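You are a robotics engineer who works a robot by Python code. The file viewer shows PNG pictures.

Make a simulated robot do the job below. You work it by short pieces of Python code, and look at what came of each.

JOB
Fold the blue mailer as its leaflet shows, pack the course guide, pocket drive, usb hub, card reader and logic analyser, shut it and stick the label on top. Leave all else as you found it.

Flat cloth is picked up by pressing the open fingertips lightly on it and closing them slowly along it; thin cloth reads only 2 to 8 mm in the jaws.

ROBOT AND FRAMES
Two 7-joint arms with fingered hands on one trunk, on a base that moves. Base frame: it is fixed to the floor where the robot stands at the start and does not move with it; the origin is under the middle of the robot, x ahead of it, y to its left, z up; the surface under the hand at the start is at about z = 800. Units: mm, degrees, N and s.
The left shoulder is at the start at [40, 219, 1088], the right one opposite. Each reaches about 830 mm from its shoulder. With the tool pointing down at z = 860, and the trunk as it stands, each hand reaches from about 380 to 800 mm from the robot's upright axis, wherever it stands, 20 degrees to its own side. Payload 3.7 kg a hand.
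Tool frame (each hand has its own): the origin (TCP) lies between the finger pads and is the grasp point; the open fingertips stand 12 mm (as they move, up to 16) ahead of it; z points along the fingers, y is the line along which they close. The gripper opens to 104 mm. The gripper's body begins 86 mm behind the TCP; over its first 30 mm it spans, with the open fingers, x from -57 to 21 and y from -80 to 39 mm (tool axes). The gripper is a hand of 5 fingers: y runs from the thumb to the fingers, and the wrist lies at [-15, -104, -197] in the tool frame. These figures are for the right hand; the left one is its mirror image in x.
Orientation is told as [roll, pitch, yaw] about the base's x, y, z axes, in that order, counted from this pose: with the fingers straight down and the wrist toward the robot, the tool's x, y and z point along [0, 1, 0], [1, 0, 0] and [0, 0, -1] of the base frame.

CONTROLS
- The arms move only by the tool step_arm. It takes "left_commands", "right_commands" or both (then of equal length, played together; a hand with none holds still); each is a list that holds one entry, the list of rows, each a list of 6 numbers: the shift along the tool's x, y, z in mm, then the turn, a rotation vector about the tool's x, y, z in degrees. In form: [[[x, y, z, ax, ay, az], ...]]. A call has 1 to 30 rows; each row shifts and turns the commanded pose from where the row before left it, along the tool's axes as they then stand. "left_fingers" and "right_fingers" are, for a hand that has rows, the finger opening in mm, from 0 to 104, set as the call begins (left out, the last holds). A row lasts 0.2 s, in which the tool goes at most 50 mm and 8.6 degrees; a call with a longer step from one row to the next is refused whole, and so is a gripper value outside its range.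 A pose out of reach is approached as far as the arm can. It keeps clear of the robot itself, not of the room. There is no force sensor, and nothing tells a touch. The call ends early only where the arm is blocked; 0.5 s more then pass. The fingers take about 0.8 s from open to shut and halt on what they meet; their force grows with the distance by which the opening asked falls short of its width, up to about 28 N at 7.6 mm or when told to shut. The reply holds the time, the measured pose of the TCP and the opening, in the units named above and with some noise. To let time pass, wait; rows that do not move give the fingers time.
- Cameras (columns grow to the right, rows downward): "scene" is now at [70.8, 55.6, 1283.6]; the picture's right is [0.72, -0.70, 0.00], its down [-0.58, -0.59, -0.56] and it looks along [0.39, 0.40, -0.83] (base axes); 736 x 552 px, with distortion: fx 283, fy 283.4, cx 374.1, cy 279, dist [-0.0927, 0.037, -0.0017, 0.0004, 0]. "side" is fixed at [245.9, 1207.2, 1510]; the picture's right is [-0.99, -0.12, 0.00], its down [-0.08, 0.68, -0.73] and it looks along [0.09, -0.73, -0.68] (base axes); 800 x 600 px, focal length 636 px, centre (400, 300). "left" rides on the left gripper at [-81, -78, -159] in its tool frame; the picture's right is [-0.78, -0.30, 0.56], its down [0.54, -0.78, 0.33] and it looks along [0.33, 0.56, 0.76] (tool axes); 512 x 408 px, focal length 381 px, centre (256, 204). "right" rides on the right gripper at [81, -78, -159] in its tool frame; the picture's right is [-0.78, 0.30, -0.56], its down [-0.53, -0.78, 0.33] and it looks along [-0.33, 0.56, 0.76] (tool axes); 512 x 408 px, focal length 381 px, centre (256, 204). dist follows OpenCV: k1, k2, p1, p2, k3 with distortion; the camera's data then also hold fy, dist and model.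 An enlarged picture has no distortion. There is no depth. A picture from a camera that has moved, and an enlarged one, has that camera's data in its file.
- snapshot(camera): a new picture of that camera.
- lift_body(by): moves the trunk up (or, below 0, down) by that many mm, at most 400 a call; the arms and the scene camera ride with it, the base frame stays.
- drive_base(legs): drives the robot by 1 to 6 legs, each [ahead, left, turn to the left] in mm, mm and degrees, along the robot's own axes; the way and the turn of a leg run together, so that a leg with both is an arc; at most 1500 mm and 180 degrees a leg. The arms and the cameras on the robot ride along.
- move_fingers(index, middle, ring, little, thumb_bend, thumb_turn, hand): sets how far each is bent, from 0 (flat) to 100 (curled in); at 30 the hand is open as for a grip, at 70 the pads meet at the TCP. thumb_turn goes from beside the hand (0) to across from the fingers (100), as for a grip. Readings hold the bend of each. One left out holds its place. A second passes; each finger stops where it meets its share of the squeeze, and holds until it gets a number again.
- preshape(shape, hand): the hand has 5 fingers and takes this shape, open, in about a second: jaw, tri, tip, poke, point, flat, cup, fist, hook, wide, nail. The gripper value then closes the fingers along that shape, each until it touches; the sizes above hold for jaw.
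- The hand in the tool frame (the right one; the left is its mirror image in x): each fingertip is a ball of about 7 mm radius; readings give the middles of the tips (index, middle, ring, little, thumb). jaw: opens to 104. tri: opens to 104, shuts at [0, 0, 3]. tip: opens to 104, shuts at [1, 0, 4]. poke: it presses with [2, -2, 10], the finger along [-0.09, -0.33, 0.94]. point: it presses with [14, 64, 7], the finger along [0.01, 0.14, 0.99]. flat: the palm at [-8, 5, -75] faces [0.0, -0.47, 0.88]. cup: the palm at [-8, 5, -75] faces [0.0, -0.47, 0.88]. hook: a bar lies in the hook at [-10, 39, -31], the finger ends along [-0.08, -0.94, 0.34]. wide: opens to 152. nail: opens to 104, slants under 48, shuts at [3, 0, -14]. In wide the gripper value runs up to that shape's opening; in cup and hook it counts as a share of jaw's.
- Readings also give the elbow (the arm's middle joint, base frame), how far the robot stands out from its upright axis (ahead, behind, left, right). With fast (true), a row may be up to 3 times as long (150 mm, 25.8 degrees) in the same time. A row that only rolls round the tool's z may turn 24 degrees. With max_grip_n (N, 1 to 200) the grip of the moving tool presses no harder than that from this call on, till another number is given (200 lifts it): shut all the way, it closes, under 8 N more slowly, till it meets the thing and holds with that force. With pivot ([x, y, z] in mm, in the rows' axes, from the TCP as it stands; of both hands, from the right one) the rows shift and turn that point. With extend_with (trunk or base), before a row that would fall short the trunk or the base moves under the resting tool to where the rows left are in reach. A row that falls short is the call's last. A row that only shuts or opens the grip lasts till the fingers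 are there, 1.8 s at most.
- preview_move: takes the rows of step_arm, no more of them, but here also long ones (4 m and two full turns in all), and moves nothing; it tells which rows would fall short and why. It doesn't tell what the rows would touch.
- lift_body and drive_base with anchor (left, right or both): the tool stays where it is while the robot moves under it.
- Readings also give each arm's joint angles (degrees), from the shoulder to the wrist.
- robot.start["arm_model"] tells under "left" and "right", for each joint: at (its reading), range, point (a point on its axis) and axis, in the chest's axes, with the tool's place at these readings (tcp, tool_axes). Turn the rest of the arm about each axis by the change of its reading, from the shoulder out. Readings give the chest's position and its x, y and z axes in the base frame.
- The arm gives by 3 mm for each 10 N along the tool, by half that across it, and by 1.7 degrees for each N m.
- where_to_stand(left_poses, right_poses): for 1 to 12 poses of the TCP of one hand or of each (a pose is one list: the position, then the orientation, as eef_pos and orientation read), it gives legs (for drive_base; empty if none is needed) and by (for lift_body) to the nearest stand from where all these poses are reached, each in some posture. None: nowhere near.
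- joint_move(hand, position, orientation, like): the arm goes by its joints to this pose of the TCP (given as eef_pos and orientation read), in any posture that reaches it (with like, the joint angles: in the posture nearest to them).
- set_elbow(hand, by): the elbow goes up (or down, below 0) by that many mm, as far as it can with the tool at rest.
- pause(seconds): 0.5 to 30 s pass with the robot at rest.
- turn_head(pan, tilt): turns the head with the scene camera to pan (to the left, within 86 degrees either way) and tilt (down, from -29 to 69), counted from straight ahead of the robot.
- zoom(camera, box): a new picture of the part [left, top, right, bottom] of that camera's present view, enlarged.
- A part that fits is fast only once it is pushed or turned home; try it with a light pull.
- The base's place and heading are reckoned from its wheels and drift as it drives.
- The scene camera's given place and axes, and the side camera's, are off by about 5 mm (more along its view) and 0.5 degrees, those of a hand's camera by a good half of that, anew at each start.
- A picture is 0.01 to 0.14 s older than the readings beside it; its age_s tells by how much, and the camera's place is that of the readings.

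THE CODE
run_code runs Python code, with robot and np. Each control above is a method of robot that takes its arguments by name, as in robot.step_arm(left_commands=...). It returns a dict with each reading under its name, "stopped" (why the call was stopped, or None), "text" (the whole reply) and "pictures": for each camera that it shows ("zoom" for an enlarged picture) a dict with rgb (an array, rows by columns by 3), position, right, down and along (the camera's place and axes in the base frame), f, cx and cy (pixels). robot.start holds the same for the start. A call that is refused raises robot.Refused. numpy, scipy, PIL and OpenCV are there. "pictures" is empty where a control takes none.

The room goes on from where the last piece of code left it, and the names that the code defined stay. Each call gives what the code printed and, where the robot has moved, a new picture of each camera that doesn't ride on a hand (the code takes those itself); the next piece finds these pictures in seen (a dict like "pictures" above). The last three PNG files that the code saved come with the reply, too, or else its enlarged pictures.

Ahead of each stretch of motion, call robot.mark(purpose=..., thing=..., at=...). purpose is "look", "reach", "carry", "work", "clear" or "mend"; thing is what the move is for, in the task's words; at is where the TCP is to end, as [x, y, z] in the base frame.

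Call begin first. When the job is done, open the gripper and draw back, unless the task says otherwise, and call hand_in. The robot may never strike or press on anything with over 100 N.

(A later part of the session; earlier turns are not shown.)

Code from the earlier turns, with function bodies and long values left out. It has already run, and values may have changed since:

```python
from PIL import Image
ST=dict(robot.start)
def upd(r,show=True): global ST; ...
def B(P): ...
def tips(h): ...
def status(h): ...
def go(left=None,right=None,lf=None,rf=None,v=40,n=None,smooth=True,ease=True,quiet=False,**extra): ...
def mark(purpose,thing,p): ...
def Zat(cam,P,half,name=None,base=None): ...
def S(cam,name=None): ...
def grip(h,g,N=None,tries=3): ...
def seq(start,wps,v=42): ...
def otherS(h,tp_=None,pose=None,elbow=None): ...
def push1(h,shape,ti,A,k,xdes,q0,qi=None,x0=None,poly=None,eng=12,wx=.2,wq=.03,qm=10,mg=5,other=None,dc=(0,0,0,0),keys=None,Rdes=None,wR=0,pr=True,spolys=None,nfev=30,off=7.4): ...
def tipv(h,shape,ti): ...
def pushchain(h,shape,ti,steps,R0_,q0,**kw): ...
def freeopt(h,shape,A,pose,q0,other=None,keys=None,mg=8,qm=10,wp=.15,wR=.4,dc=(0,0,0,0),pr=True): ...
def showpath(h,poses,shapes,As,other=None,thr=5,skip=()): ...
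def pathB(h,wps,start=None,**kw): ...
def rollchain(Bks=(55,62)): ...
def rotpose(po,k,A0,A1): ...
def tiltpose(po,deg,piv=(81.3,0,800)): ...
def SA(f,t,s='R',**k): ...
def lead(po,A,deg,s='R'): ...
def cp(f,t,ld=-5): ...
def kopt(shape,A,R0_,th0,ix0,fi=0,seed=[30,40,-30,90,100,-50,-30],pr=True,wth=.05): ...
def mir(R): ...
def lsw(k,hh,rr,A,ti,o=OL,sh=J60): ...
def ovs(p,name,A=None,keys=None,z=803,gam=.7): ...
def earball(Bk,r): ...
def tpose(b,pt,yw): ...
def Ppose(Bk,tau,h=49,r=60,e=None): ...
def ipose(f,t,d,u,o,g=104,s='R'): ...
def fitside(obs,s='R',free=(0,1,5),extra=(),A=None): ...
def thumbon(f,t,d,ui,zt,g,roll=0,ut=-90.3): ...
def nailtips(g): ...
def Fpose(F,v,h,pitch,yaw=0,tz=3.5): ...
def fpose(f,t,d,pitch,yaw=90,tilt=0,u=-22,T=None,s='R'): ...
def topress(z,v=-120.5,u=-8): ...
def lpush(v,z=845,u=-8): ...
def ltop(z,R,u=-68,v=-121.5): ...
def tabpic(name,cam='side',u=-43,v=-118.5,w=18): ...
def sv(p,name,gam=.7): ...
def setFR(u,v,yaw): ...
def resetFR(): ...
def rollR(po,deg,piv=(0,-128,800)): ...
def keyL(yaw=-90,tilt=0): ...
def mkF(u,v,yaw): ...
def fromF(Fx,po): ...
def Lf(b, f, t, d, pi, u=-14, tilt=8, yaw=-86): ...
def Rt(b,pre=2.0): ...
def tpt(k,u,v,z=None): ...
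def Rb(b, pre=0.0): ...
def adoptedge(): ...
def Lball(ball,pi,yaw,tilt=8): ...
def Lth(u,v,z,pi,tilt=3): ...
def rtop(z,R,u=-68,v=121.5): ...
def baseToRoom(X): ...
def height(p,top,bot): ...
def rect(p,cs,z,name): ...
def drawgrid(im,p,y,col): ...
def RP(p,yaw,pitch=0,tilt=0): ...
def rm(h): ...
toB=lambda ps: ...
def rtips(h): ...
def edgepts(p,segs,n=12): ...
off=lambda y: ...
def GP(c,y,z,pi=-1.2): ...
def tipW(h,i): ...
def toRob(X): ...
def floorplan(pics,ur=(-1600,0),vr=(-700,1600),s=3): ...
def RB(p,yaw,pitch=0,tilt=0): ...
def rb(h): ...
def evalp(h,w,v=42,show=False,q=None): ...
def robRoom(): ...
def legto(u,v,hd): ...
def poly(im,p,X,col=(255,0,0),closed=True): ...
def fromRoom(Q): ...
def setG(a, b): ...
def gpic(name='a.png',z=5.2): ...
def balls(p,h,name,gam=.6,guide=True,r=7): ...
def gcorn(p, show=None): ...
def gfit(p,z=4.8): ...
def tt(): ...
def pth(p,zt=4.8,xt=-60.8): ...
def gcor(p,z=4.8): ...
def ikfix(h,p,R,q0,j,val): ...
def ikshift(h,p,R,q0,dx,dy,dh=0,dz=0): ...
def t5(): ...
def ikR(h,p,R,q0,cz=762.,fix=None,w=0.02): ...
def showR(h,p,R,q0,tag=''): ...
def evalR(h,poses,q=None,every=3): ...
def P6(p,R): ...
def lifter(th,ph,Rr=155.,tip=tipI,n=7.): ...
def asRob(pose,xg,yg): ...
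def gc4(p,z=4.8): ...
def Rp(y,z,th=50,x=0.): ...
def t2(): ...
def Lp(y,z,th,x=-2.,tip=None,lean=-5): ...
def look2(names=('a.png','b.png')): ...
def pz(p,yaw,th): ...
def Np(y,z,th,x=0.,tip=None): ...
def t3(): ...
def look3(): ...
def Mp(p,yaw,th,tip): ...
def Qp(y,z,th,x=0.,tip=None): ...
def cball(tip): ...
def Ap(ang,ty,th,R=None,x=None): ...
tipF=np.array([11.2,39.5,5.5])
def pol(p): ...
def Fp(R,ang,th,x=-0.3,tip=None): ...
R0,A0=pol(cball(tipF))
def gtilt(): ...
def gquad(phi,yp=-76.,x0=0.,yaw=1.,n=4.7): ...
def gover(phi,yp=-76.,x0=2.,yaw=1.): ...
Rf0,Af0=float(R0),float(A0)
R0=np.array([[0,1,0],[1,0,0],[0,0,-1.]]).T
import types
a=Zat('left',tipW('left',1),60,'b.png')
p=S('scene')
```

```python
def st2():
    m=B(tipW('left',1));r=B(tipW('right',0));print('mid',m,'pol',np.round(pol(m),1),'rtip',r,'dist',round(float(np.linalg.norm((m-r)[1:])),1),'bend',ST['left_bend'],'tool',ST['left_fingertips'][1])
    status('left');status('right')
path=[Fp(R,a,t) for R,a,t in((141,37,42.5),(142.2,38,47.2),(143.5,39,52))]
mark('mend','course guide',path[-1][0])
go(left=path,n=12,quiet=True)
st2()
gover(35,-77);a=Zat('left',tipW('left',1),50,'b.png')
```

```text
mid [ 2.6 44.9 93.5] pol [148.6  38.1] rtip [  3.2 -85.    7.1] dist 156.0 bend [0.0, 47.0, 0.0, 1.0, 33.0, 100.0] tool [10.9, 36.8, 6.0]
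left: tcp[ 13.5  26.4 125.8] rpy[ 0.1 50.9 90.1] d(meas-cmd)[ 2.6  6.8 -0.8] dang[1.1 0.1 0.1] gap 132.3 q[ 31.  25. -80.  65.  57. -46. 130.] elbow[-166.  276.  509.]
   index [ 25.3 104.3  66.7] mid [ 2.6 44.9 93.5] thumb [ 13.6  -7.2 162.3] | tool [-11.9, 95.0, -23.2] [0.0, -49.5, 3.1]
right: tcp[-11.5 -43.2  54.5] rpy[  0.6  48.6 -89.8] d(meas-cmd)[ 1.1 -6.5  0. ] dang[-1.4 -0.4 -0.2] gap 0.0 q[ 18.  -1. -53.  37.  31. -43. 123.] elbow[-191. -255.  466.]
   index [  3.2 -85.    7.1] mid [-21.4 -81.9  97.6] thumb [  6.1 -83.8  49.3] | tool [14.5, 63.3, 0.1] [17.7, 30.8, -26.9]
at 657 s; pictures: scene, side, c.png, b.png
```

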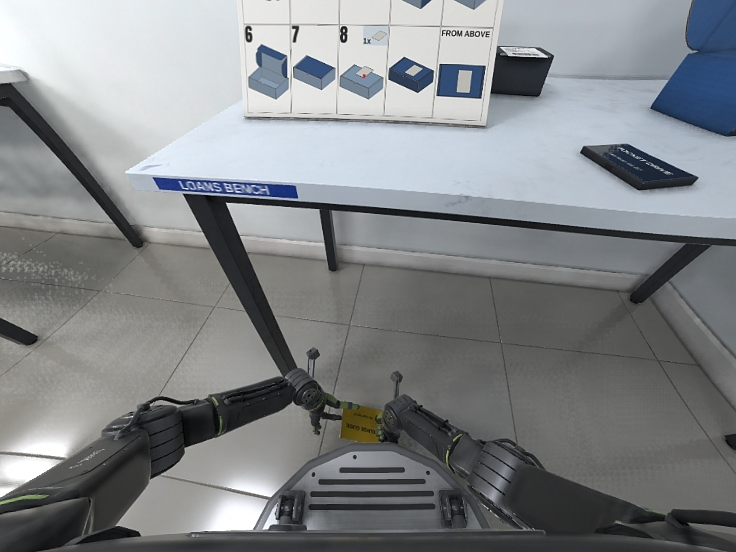

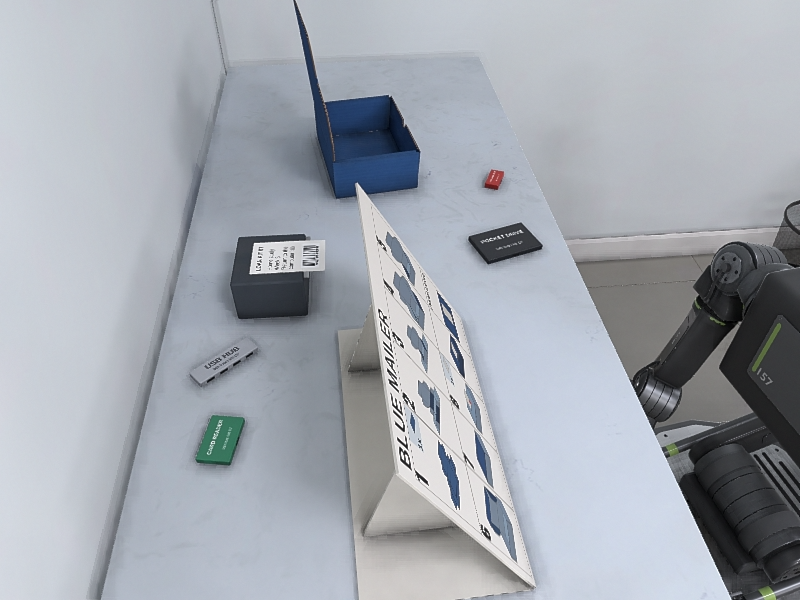

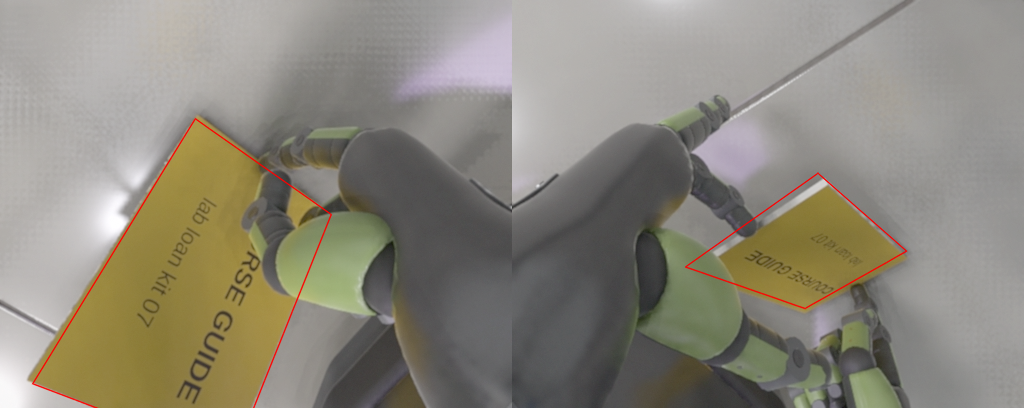

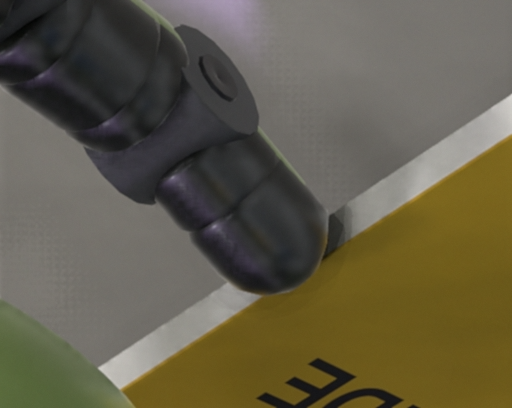

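```python
go(left=[Fp(147.5,39.5,52)],n=4,quiet=True)
st2()
r=upd(robot.move_fingers(middle=56,hand='left'))
st2()
gover(40,-79);a=Zat('left',tipW('left',1),50,'b.png')
```

```text
mid [ 1.4 43.1 96.5] pol [149.   39.4] rtip [  3.2 -85.    7. ] dist 156.2 bend [0.0, 47.0, 0.0, 1.0, 33.0, 100.0] tool [10.9, 36.8, 6.0]
left: tcp[ 12.3  24.9 129. ] rpy[ 0.  51.5 90. ] d(meas-cmd)[ 1.4  3.1 -1.1] dang[0.5 0.  0. ] gap 132.3 q[ 31.  25. -80.  66.  57. -45. 130.] elbow[-170.  280.  512.]
   index [ 24.1 102.2  69.1] mid [ 1.4 43.1 96.5] thumb [ 12.3  -8.3 165.8] | tool [-11.9, 95.0, -23.2] [0.0, -49.5, 3.1]
right: tcp[-11.5 -43.2  54.5] rpy[  0.5  48.6 -89.8] d(meas-cmd)[ 1.1 -6.5  0. ] dang[-1.4 -0.3 -0.1] gap 0.0 q[ 18.  -1. -53.  37.  31. -43. 123.] elbow[-191. -255.  466.]
   index [  3.2 -85.    7. ] mid [-21.3 -81.9  97.6] thumb [  6.2 -83.8  49.3] | tool [14.5, 63.3, 0.1] [17.7, 30.8, -26.9]
mid [  0.1  35.  113.9] pol [155.   46.3] rtip [  0.8 -77.2   9.1] dist 153.5 bend [0.0, 62.0, 0.0, 1.0, 11.0, 100.0] tool [10.9, 19.0, 1.5]
left: tcp[ 11.   24.5 129.8] rpy[-0.1 51.9 89.9] d(meas-cmd)[ 0.1  2.7 -0.3] dang[ 0.1 -0.1  0. ] gap 132.0 q[ 30.  25. -80.  66.  57. -45. 129.] elbow[-170.  280.  512.]
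   index [ 22.9 101.4  69.4] mid [  0.1  35.  113.9] thumb [  7.6  -7.4 165.9] | tool [-11.9, 95.0, -23.2] [3.4, -48.1, 2.8]
right: tcp[-12.8 -38.   56. ] rpy[  0.3  49.7 -90. ] d(meas-cmd)[-0.2 -1.3  1.5] dang[-0.3 -0.2 -0.2] gap 95.6 q[ 18.  -1. -52.  36.  32. -42. 121.] elbow[-191. -256.  468.]
   index [  0.8 -77.2   9.1] mid [-22.5 -77.5  98.4] thumb [  4.8 -78.5  50. ] | tool [13.5, 61.1, 0.5] [17.7, 30.8, -26.9]
at 659 s; pictures: scene, side, c.png, b.png
```

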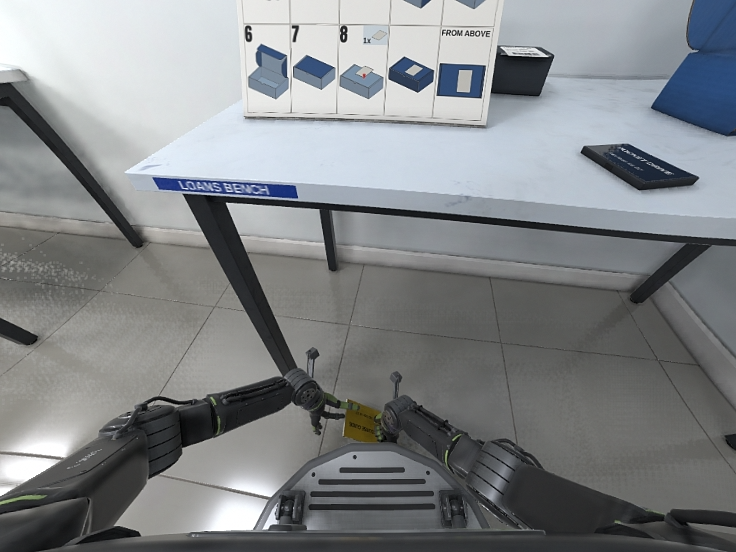

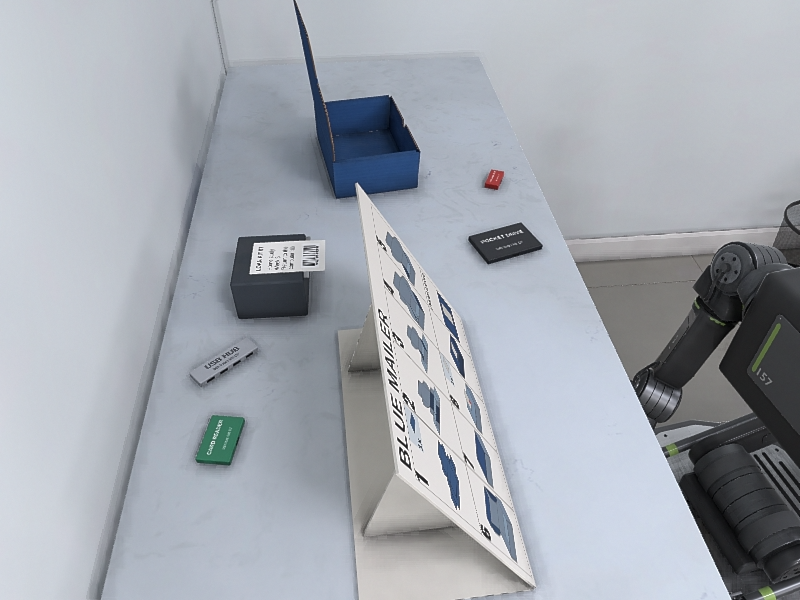

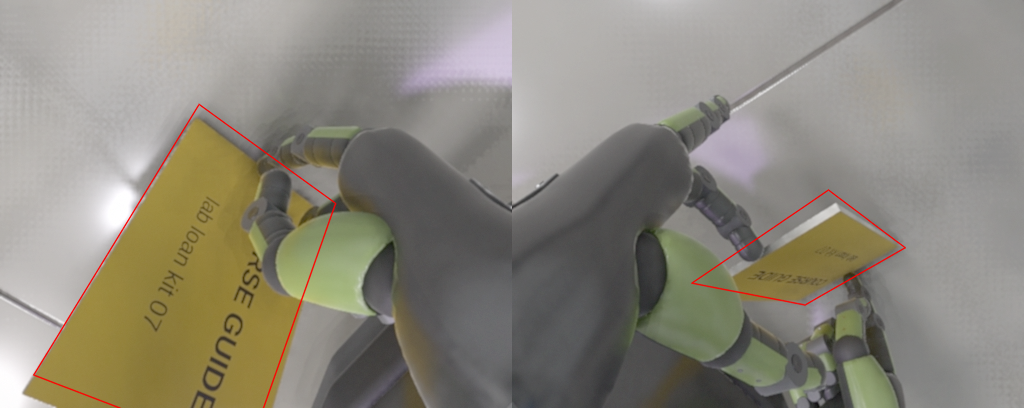

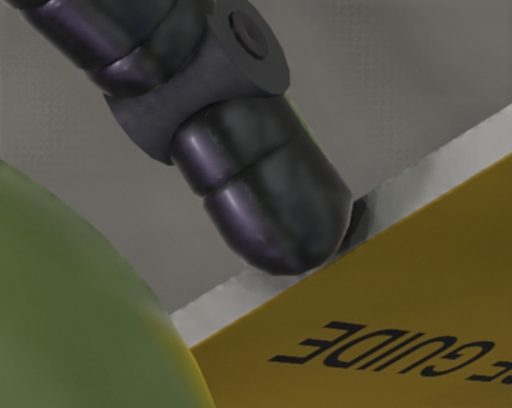

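```python
r=upd(robot.move_fingers(index=38,ring=38,hand='left'))
st2();print(ST['left_fingertips'])
for i in (0,1,2): print(i,B(tipW('left',i)),np.round(pol(B(tipW('left',i))),1))
gover(46,-73);a=Zat('left',tipW('left',1),60,'b.png')
```

```text
mid [  0.1  34.9 113.9] pol [154.9  46.4] rtip [  2.7 -77.4   8. ] dist 154.4 bend [35.0, 62.0, 35.0, 1.0, 41.0, 99.0] tool [10.9, 19.0, 1.5]
left: tcp[ 10.9  24.4 129.8] rpy[-0.1 51.9 89.9] d(meas-cmd)[ 0.   2.6 -0.3] dang[ 0.1 -0.1  0. ] gap 75.6 q[ 30.  25. -80.  66.  57. -45. 129.] elbow[-170.  280.  512.]
   index [16.6 53.4 85.8] mid [  0.1  34.9 113.9] thumb [ 10.8  -1.9 158.2] | tool [-5.6, 52.5, 4.3] [0.1, -38.6, 3.2]
right: tcp[-11.3 -37.9  54.7] rpy[  0.3  49.7 -89.8] d(meas-cmd)[ 1.3 -1.2  0.2] dang[-0.3 -0.2  0. ] gap 95.6 q[ 18.  -1. -52.  36.  32. -42. 121.] elbow[-191. -256.  468.]
   index [  2.7 -77.4   8. ] mid [-20.9 -77.4  97.1] thumb [  6.5 -78.3  48.7] | tool [13.8, 61.2, 0.1] [17.7, 30.8, -26.9]
[[-5.6, 52.5, 4.3], [10.9, 19.0, 1.5], [28.3, 53.1, 1.4], [53.9, 74.7, -36.0], [0.1, -38.6, 3.2]]
0 [16.6 53.4 85.8] [151.   33.8]
1 [  0.1  34.9 113.9] [154.9  46.4]
2 [-17.3  56.   87.1] [153.9  33.7]
at 660 s; pictures: scene, side, c.png, b.png
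```

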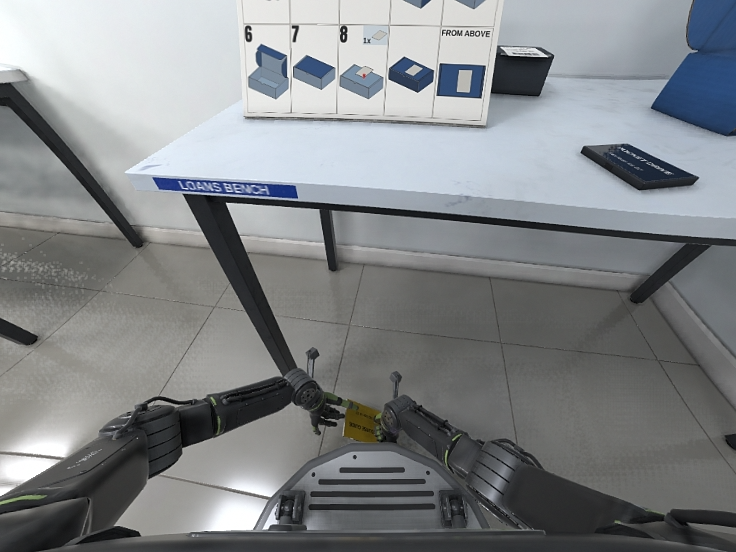

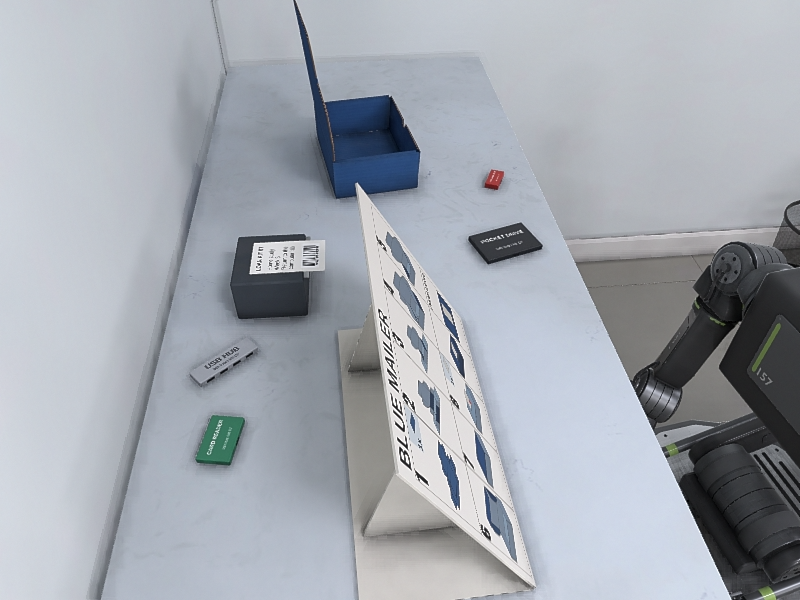

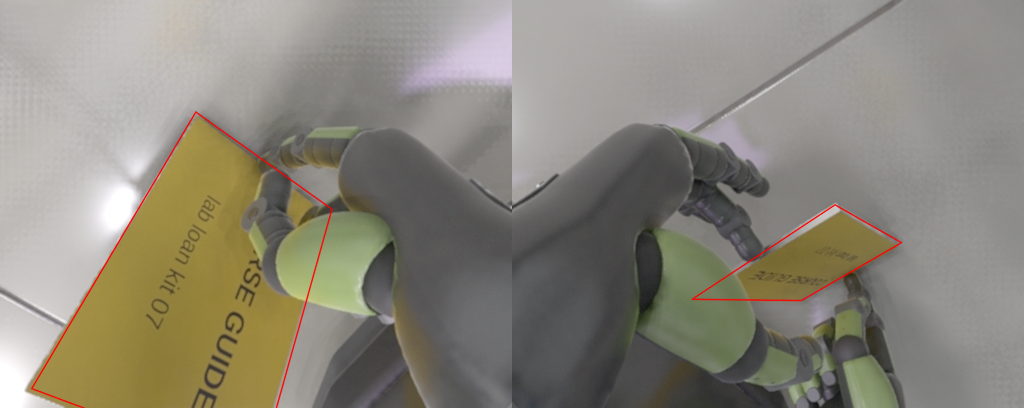

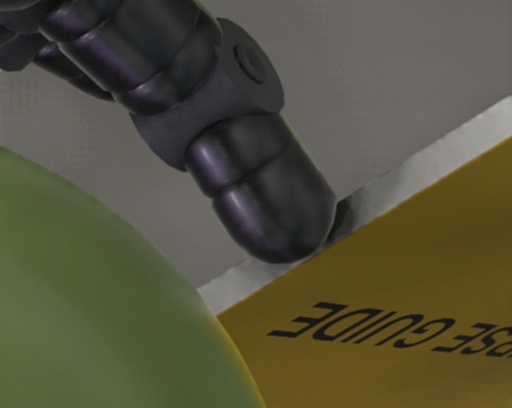

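```python
tM=np.array([10.9,19.0,1.5])
print(pol(cball(tM)))
path=[Fp(R,a,t,x=0.,tip=tM) for R,a,t in((152.3,48.5,58.5),(151.8,50.2,65),(151.5,52,72))]
mark('mend','course guide',path[-1][0])
go(left=path,n=14,quiet=True)
st2()
for i in (0,1,2): print(i,B(tipW('left',i)),np.round(pol(B(tipW('left',i))),1))
gover(52,-73);a=Zat('left',tipW('left',1),60,'b.png')
```

```text
(np.float64(153.39622139532327), np.float64(47.13792417167706))
mid [  1.8  23.5 121.4] pol [153.1  51.4] rtip [  2.7 -77.8   7.9] dist 152.1 bend [38.0, 62.0, 38.0, 1.0, 46.0, 100.0] tool [10.9, 19.0, 1.5]
left: tcp[ 12.6  19.  140. ] rpy[-0.8 71.9 89.1] d(meas-cmd)[1.7 2.2 0.3] dang[ 0.1 -0.2 -0.1] gap 68.1 q[ 24.  25. -67.  55.  91. -40.  88.] elbow[-194.  279.  495.]
   index [18.6 29.7 92.4] mid [  1.8  23.5 121.4] thumb [ 12.4   5.4 170.9] | tool [-5.8, 48.6, 4.6] [0.0, -33.6, 3.3]
right: tcp[-11.3 -38.3  54.6] rpy[  0.3  49.7 -89.8] d(meas-cmd)[ 1.3 -1.6  0.1] dang[-0.3 -0.2  0. ] gap 95.6 q[ 18.  -1. -52.  36.  32. -42. 121.] elbow[-191. -256.  468.]
   index [  2.7 -77.8   7.9] mid [-20.9 -77.8  97. ] thumb [  6.4 -78.7  48.6] | tool [13.8, 61.2, 0.1] [17.7, 30.8, -26.9]
0 [18.6 29.7 92.4] [136.2  41.7]
1 [  1.8  23.5 121.4] [153.1  51.4]
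2 [-15.2  34.3  92.6] [139.8  40.5]
at 663 s; pictures: scene, side, c.png, b.png
```

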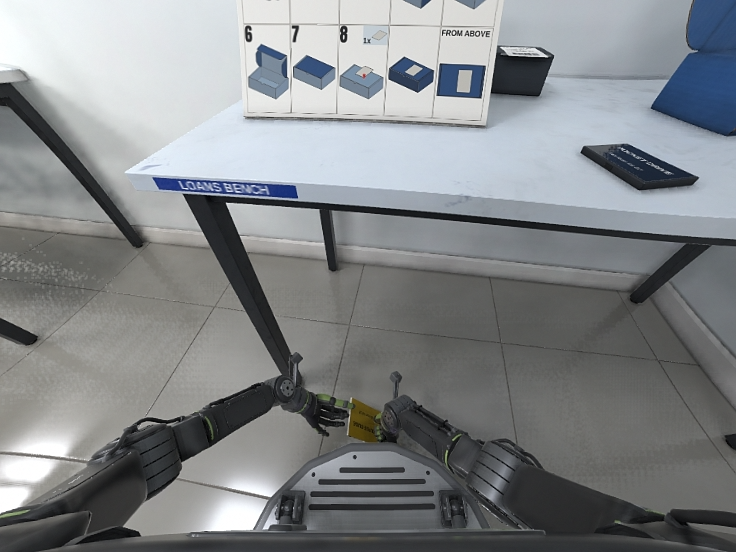

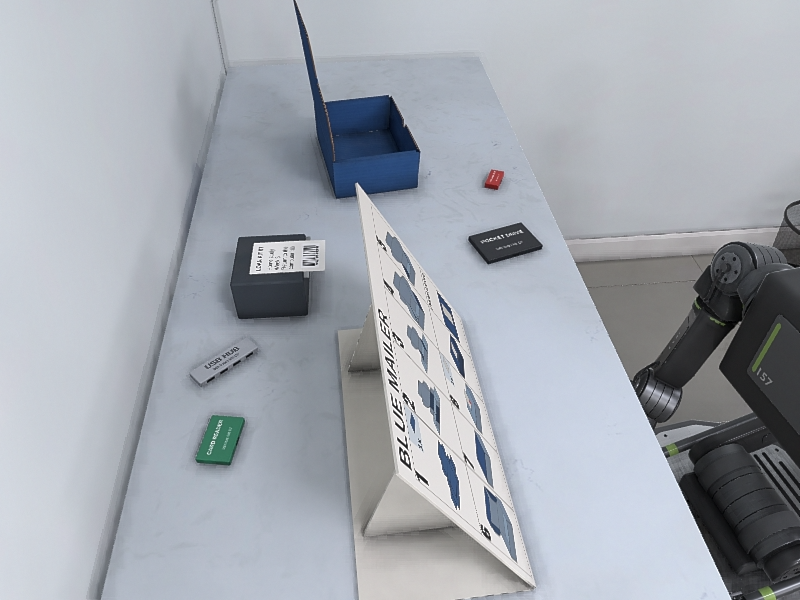

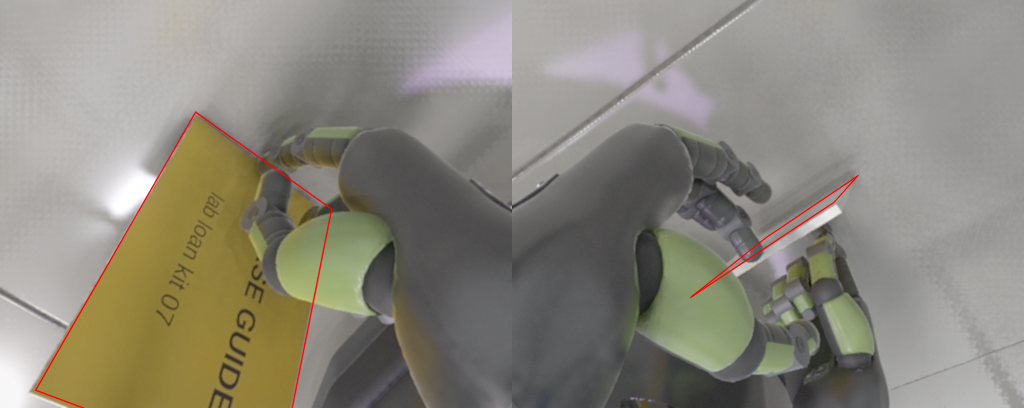

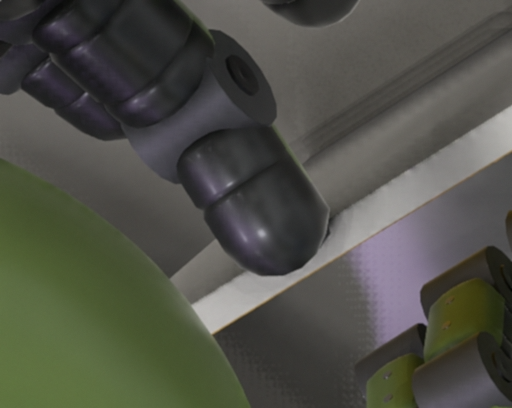

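```python
r=upd(robot.move_fingers(index=58,ring=58,hand='left'))
r=upd(robot.pause(seconds=0.8))
st2();print(ST['left_fingertips'])
for i in (0,1,2): print(i,B(tipW('left',i)),np.round(pol(B(tipW('left',i))),1))
gover(55,-73);a=Zat('left',tipW('left',1),70,'b.png')
```

```text
mid [  1.5  23.7 121.3] pol [153.1  51.3] rtip [  2.  -78.9   7.4] dist 153.3 bend [57.0, 62.0, 57.0, 1.0, 52.0, 100.0] tool [10.9, 19.0, 1.5]
left: tcp[ 12.3  19.2 139.9] rpy[-0.6 71.9 89.3] d(meas-cmd)[1.4 2.3 0.2] dang[ 0.1 -0.2 -0.1] gap 42.9 q[ 24.  25. -67.  55.  90. -40.  88.] elbow[-194.  279.  495.]
   index [ 17.9  23.2 115.7] mid [  1.5  23.7 121.3] thumb [ 12.2   5.6 170.8] | tool [-5.5, 24.3, 3.7] [0.0, -33.6, 3.3]
right: tcp[-12.7 -37.3  54.8] rpy[  0.4  49.6 -89.8] d(meas-cmd)[-0.1 -0.6  0.3] dang[-0.4 -0.3 -0.1] gap 96.0 q[ 18.  -1. -52.  36.  32. -42. 121.] elbow[-188. -255.  465.]
   index [  2.  -78.9   7.4] mid [-22.5 -76.7  97.3] thumb [  4.9 -77.7  48.9] | tool [14.6, 63.1, -0.9] [17.7, 30.8, -26.9]
[[-5.5, 24.3, 3.7], [10.9, 19.0, 1.5], [27.8, 24.2, 0.1], [53.9, 74.7, -36.0], [0.0, -33.6, 3.3]]
0 [ 17.9  23.2 115.7] [148.4  50.1]
1 [  1.5  23.7 121.3] [153.1  51.3]
2 [-15.4  26.6 116.8] [151.5  49.4]
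at 665 s; pictures: scene, side, c.png, b.png
```

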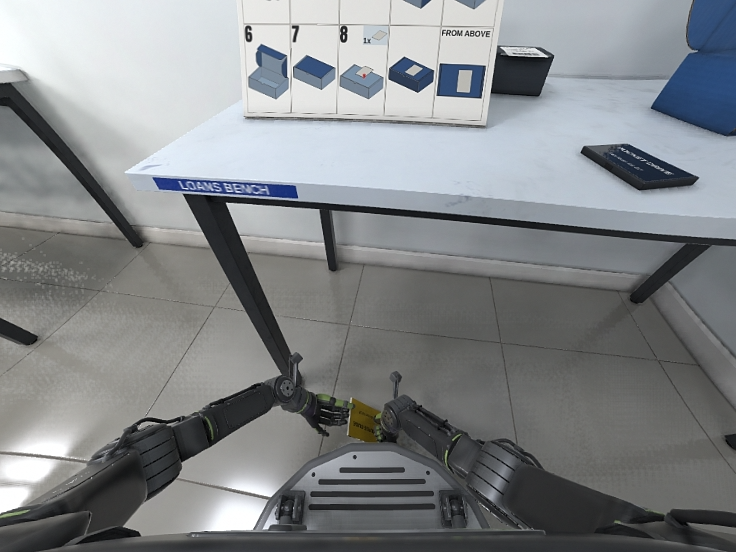

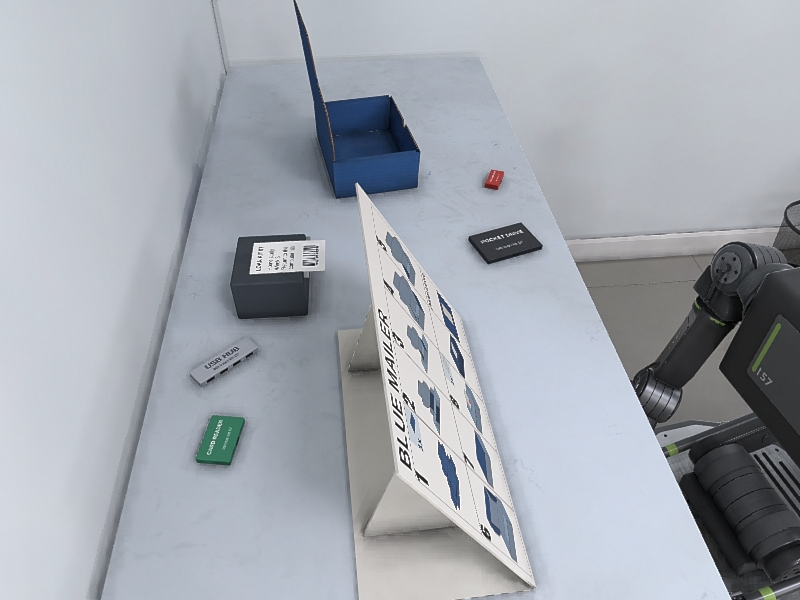

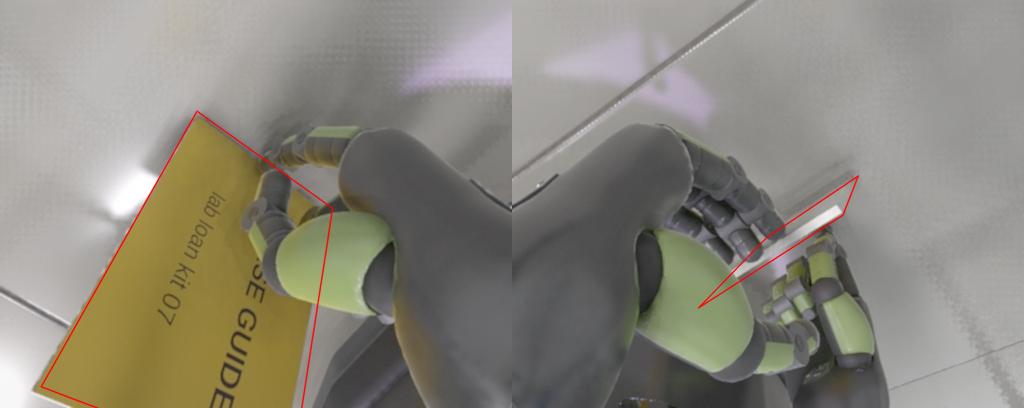

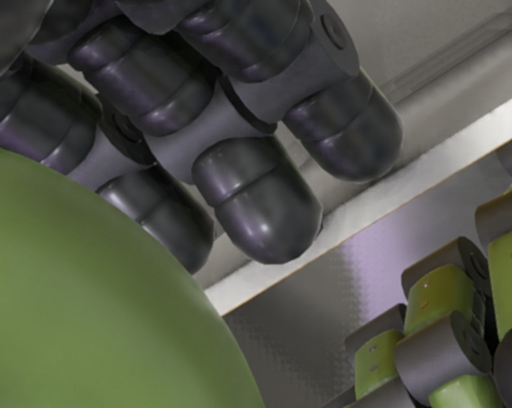

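```python
path=[Fp(R,a,t,x=0.,tip=tM) for R,a,t in((151.2,53.5,75.5),(150.3,55,79),(148,56,81),(145.5,56.3,81.5))]
mark('mend','course guide',path[-1][0])
go(left=path,n=12,quiet=True)
st2();print(ST['left_fingertips'])
for i in (0,1,2): print(i,B(tipW('left',i)),np.round(pol(B(tipW('left',i))),1))
gover(59,-73);a=Zat('left',tipW('left',1),70,'b.png')
```

```text
mid [  0.4   8.7 121.7] pol [144.5  56.1] rtip [  1.7 -77.2   7. ] dist 143.2 bend [57.0, 61.0, 57.0, 1.0, 52.0, 100.0] tool [11.1, 19.5, 3.1]
left: tcp[ 11.5   9.  141.4] rpy[ 0.5 81.7 90.7] d(meas-cmd)[ 0.6  1.6 -0.5] dang[-0.2  0.1  0.3] gap 42.9 q[ 22.  20. -58.  43. 104. -47.  67.] elbow[-197.  253.  485.]
   index [ 17.    8.9 116.8] mid [  0.4   8.7 121.7] thumb [ 11.6   0.9 174.2] | tool [-5.5, 24.3, 3.7] [0.0, -33.6, 3.3]
right: tcp[-12.6 -37.6  55. ] rpy[  0.2  49.6 -89.9] d(meas-cmd)[-0.  -1.   0.5] dang[-0.4 -0.1 -0. ] gap 0.0 q[ 18.  -1. -52.  36.  32. -42. 122.] elbow[-186. -257.  468.]
   index [  1.7 -77.2   7. ] mid [-22.2 -77.1  97.5] thumb [  5.1 -78.1  49. ] | tool [14.2, 62.2, 1.0] [17.7, 30.8, -26.9]
[[-5.5, 24.3, 3.7], [11.1, 19.5, 3.1], [27.8, 24.2, 0.1], [53.9, 74.7, -36.0], [0.0, -33.6, 3.3]]
0 [ 17.    8.9 116.8] [140.6  54.9]
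1 [  0.4   8.7 121.7] [144.5  56.1]
2 [-16.3  12.3 117.5] [143.1  53.9]
at 668 s; pictures: scene, side, c.png, b.png
```

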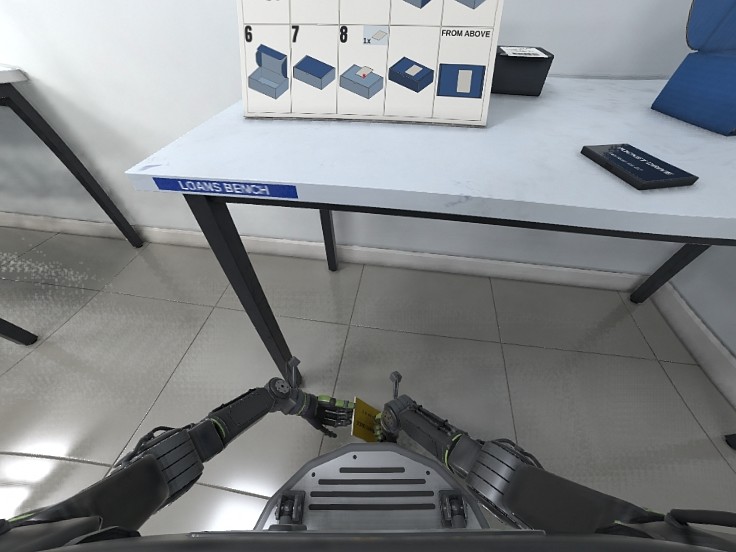

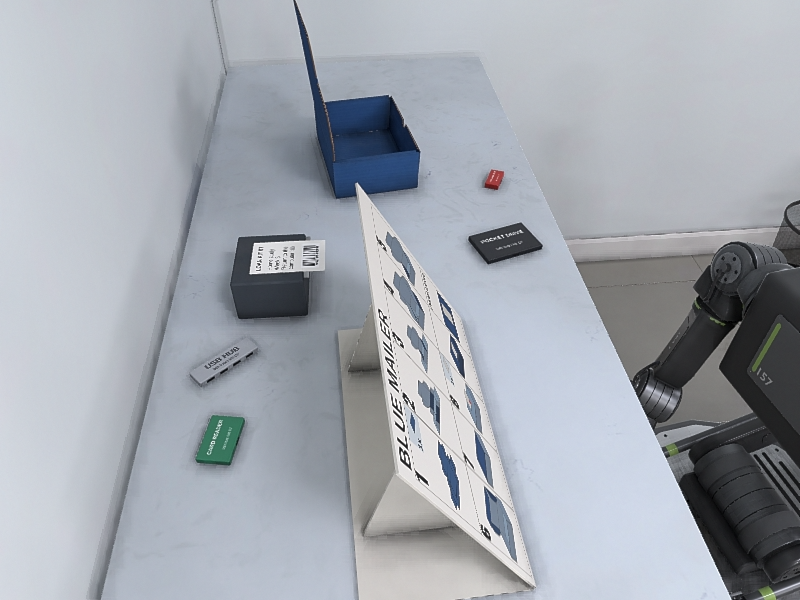

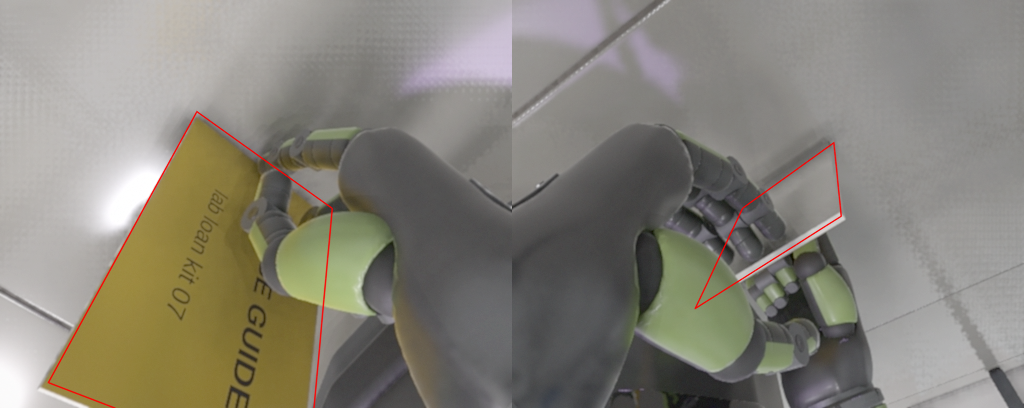

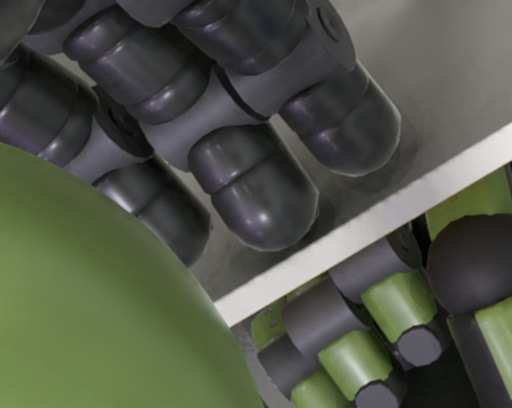

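```python
print(ST['left_shape'])
tM=np.array([11.1,19.5,3.1])
path=[Fp(R,a,t,x=xx,tip=tM) for R,a,t,xx in((138,55,77,0),(129,52,65,0),(120,47.5,51,0),(114,43,37,0))]
mark('mend','course guide',path[-1][0])
go(left=path,n=18,quiet=True)
st2();print(ST['left_fingertips'])
for i in (0,1,2): print(i,B(tipW('left',i)),np.round(pol(B(tipW('left',i))),1))
gover(46.5,-73);a=Zat('left',tipW('left',1),90,'b.png')
```

```text
fingers
mid [ 2.2 14.5 80.5] pol [116.9  42.3] rtip [  1.4 -78.1   5.9] dist 118.9 bend [57.0, 60.0, 57.0, 1.0, 52.0, 100.0] tool [11.1, 19.5, 3.1]
left: tcp[13.3  0.9 94.8] rpy[-0.1 37.3 90.1] d(meas-cmd)[2.2 3.2 1. ] dang[-0.3 -0.1  0.2] gap 42.9 q[ 34.  12. -88.  54.  45. -52. 145.] elbow[-143.  211.  502.]
   index [18.8 18.  77.1] mid [ 2.2 14.5 80.5] thumb [ 13.4 -27.8 112.5] | tool [-5.5, 24.3, 3.7] [0.0, -33.6, 3.3]
right: tcp[-12.9 -37.4  54.6] rpy[  0.2  49.8 -89.9] d(meas-cmd)[-0.3 -0.8  0.1] dang[-0.2 -0.1 -0. ] gap 96.0 q[ 18.  -1. -52.  37.  32. -42. 122.] elbow[-191. -256.  465.]
   index [  1.4 -78.1   5.9] mid [-22.5 -77.   97. ] thumb [  4.8 -77.8  48.5] | tool [14.2, 63.5, 0.4] [17.7, 30.8, -26.9]
[[-5.5, 24.3, 3.7], [11.1, 19.5, 3.1], [27.8, 24.2, 0.1], [53.9, 74.7, -36.0], [0.0, -33.6, 3.3]]
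0 [18.8 18.  77.1] [117.4  39.9]
1 [ 2.2 14.5 80.5] [116.9  42.3]
2 [-14.5  20.   80. ] [120.7  40.4]
at 672 s; pictures: scene, side, c.png, b.png
```

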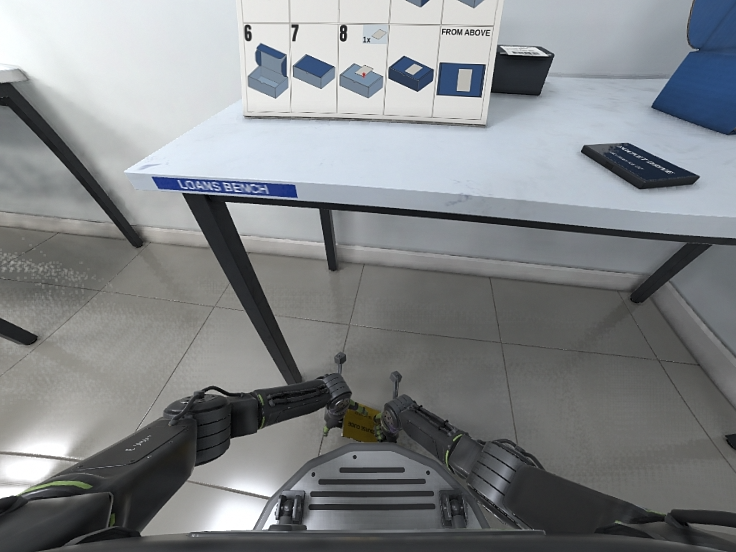

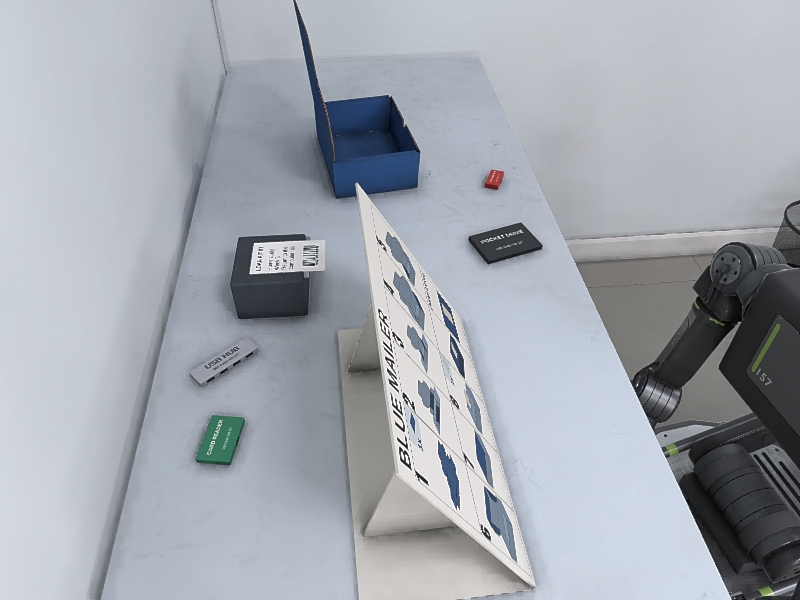

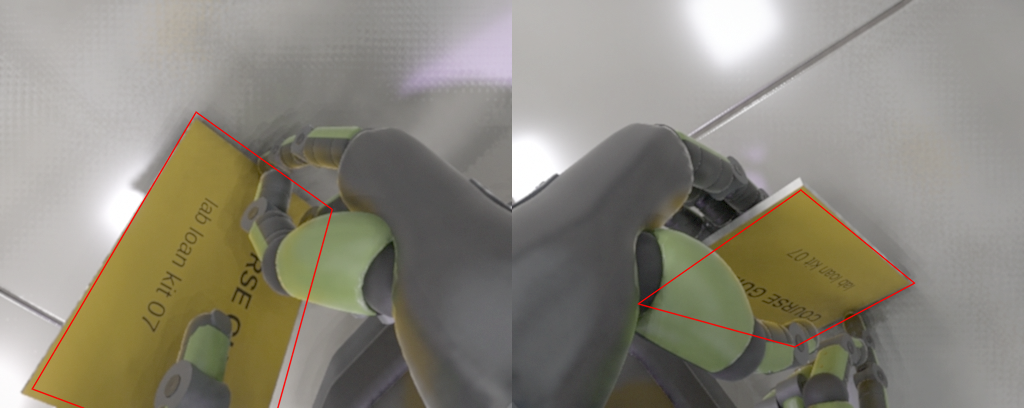

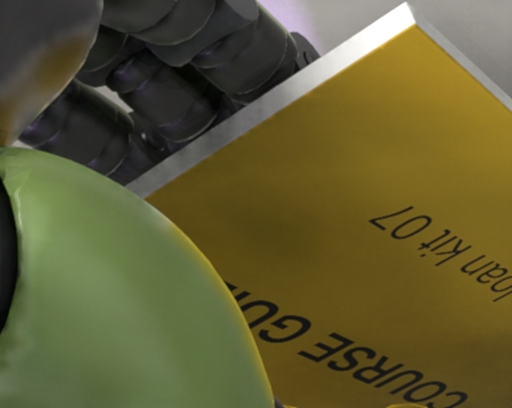

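```python
r=upd(robot.move_fingers(index=68,middle=68,ring=68,thumb_bend=80,hand='left'))
print(ST['left_fingertips'],ST['left_bend'],ST['left_finger_gap'])
r=upd(robot.pause(seconds=1.0))
st2();print(ST['left_fingertips'])
gover(52,-72);a=Zat('left',tipW('left',4),90,'b.png')
```

```text
[[-6.2, 15.2, 6.2], [11.8, 13.5, 5.6], [28.7, 13.7, 0.6], [53.9, 74.7, -36.0], [-2.6, 0.8, -0.5]] [61.0, 64.0, 65.0, 1.0, 77.0, 100.0] 0.7
mid [ 2.2  6.1 82.6] pol [112.3  46. ] rtip [  4.9 -82.3   8.8] dist 115.1 bend [58.0, 65.0, 65.0, 1.0, 77.0, 100.0] tool [11.5, 12.4, 5.6]
left: tcp[13.6 -0.4 94.6] rpy[-0.4 37.3 89.8] d(meas-cmd)[2.5 2.  0.8] dang[-0.3 -0.3  0.1] gap 1.4 q[ 34.  13. -89.  55.  45. -52. 145.] elbow[-143.  213.  502.]
   index [19.5 11.3 77.7] mid [ 2.2  6.1 82.6] thumb [18.9  4.2 92.2] | tool [-5.8, 19.5, 6.4] [-5.3, 5.1, -0.8]
right: tcp[ -9.8 -40.4  56.4] rpy[  0.5  49.4 -89.7] d(meas-cmd)[ 2.8 -3.7  1.9] dang[-0.6 -0.3 -0. ] gap 0.4 q[ 18.  -1. -52.  37.  32. -43. 122.] elbow[-194. -259.  466.]
   index [  4.9 -82.3   8.8] mid [-19.5 -79.7  99. ] thumb [  7.9 -80.9  50.6] | tool [14.4, 63.5, -0.8] [17.7, 30.8, -26.9]
[[-5.8, 19.5, 6.4], [11.5, 12.4, 5.6], [28.4, 14.2, 1.0], [53.9, 74.7, -36.0], [-5.3, 5.1, -0.8]]
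at 674 s; pictures: scene, side, c.png, b.png
```

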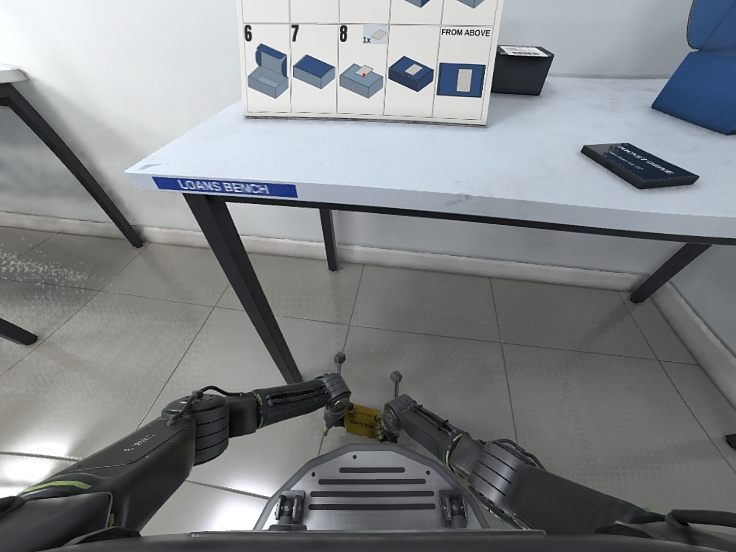

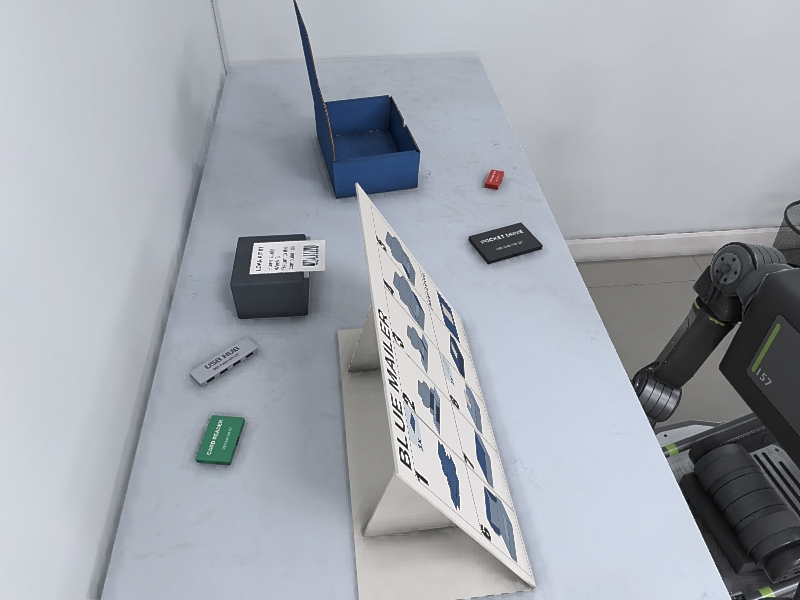

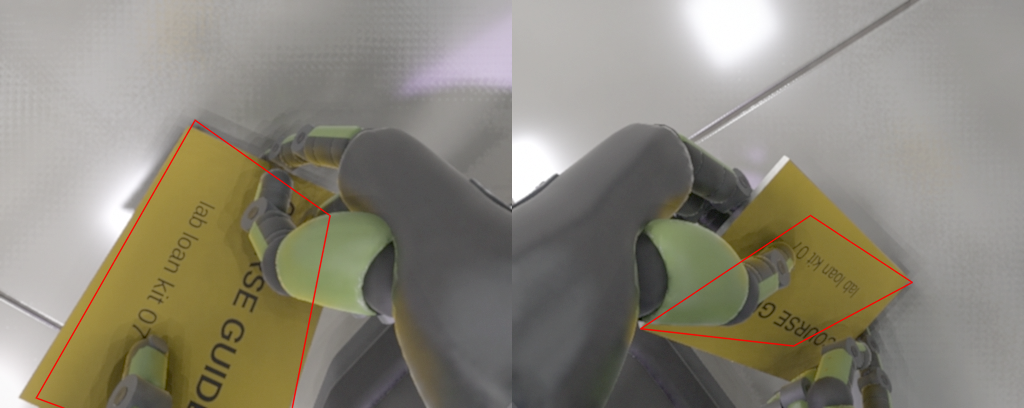

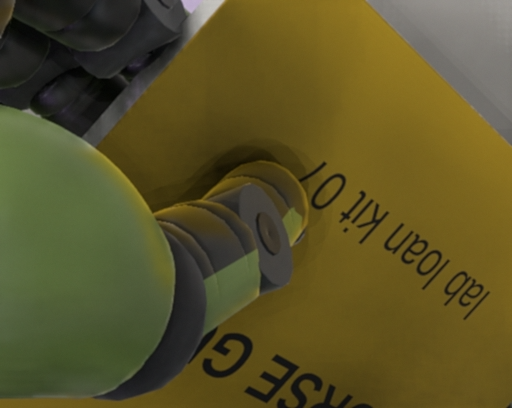

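```python
r=grip('left',16,N=25)
print(ST['left_shape'],ST.get('left_bend'))
r=upd(robot.pause(seconds=0.6))
print(ST['left_shape'],ST['left_fingertips'],ST['left_finger_gap'])
status('left');status('right')
gover(50,-72);a=Zat('left',tipW('left',4),110,'b.png')
```

```text
left gap 95.8 t 679.8 [[-12.5, 95.7, -25.3], [10.6, 106.3, -19.6], [32.3, 97.1, -23.9], [53.9, 74.7, -36.0], [-39.7, 57.1, -46.9]]
flat [0.0, 0.0, 1.0, 0.0, 70.0, 0.0]
flat [[-12.5, 95.7, -25.3], [10.6, 106.3, -19.6], [32.3, 97.1, -23.9], [53.9, 74.7, -36.0], [-39.7, 57.1, -46.9]] 95.8
left: tcp[12.7 -1.9 93.4] rpy[-0.2 37.1 89.9] d(meas-cmd)[ 1.6  0.5 -0.4] dang[-0.1 -0.2  0.1] gap 95.8 q[ 34.  12. -89.  54.  45. -53. 145.] elbow[-141.  210.  503.]
   index [25.2 89.7 55.9] mid [ 2.1 94.7 44.9] thumb [52.3 72.  96.5] | tool [-12.5, 95.7, -25.3] [-39.7, 57.1, -46.9]
right: tcp[-13.5 -37.   55.8] rpy[ -0.   49.9 -89.8] d(meas-cmd)[-0.9 -0.4  1.3] dang[-0.1 -0.   0.2] gap 96.2 q[ 18.  -1. -52.  37.  32. -42. 121.] elbow[-192. -257.  463.]
   index [  0.7 -76.4   8. ] mid [-22.8 -76.7  98.1] thumb [  4.4 -77.3  49.6] | tool [14.0, 62.0, 0.6] [17.7, 30.8, -26.9]
at 680 s; pictures: scene, side, c.png, b.png
```

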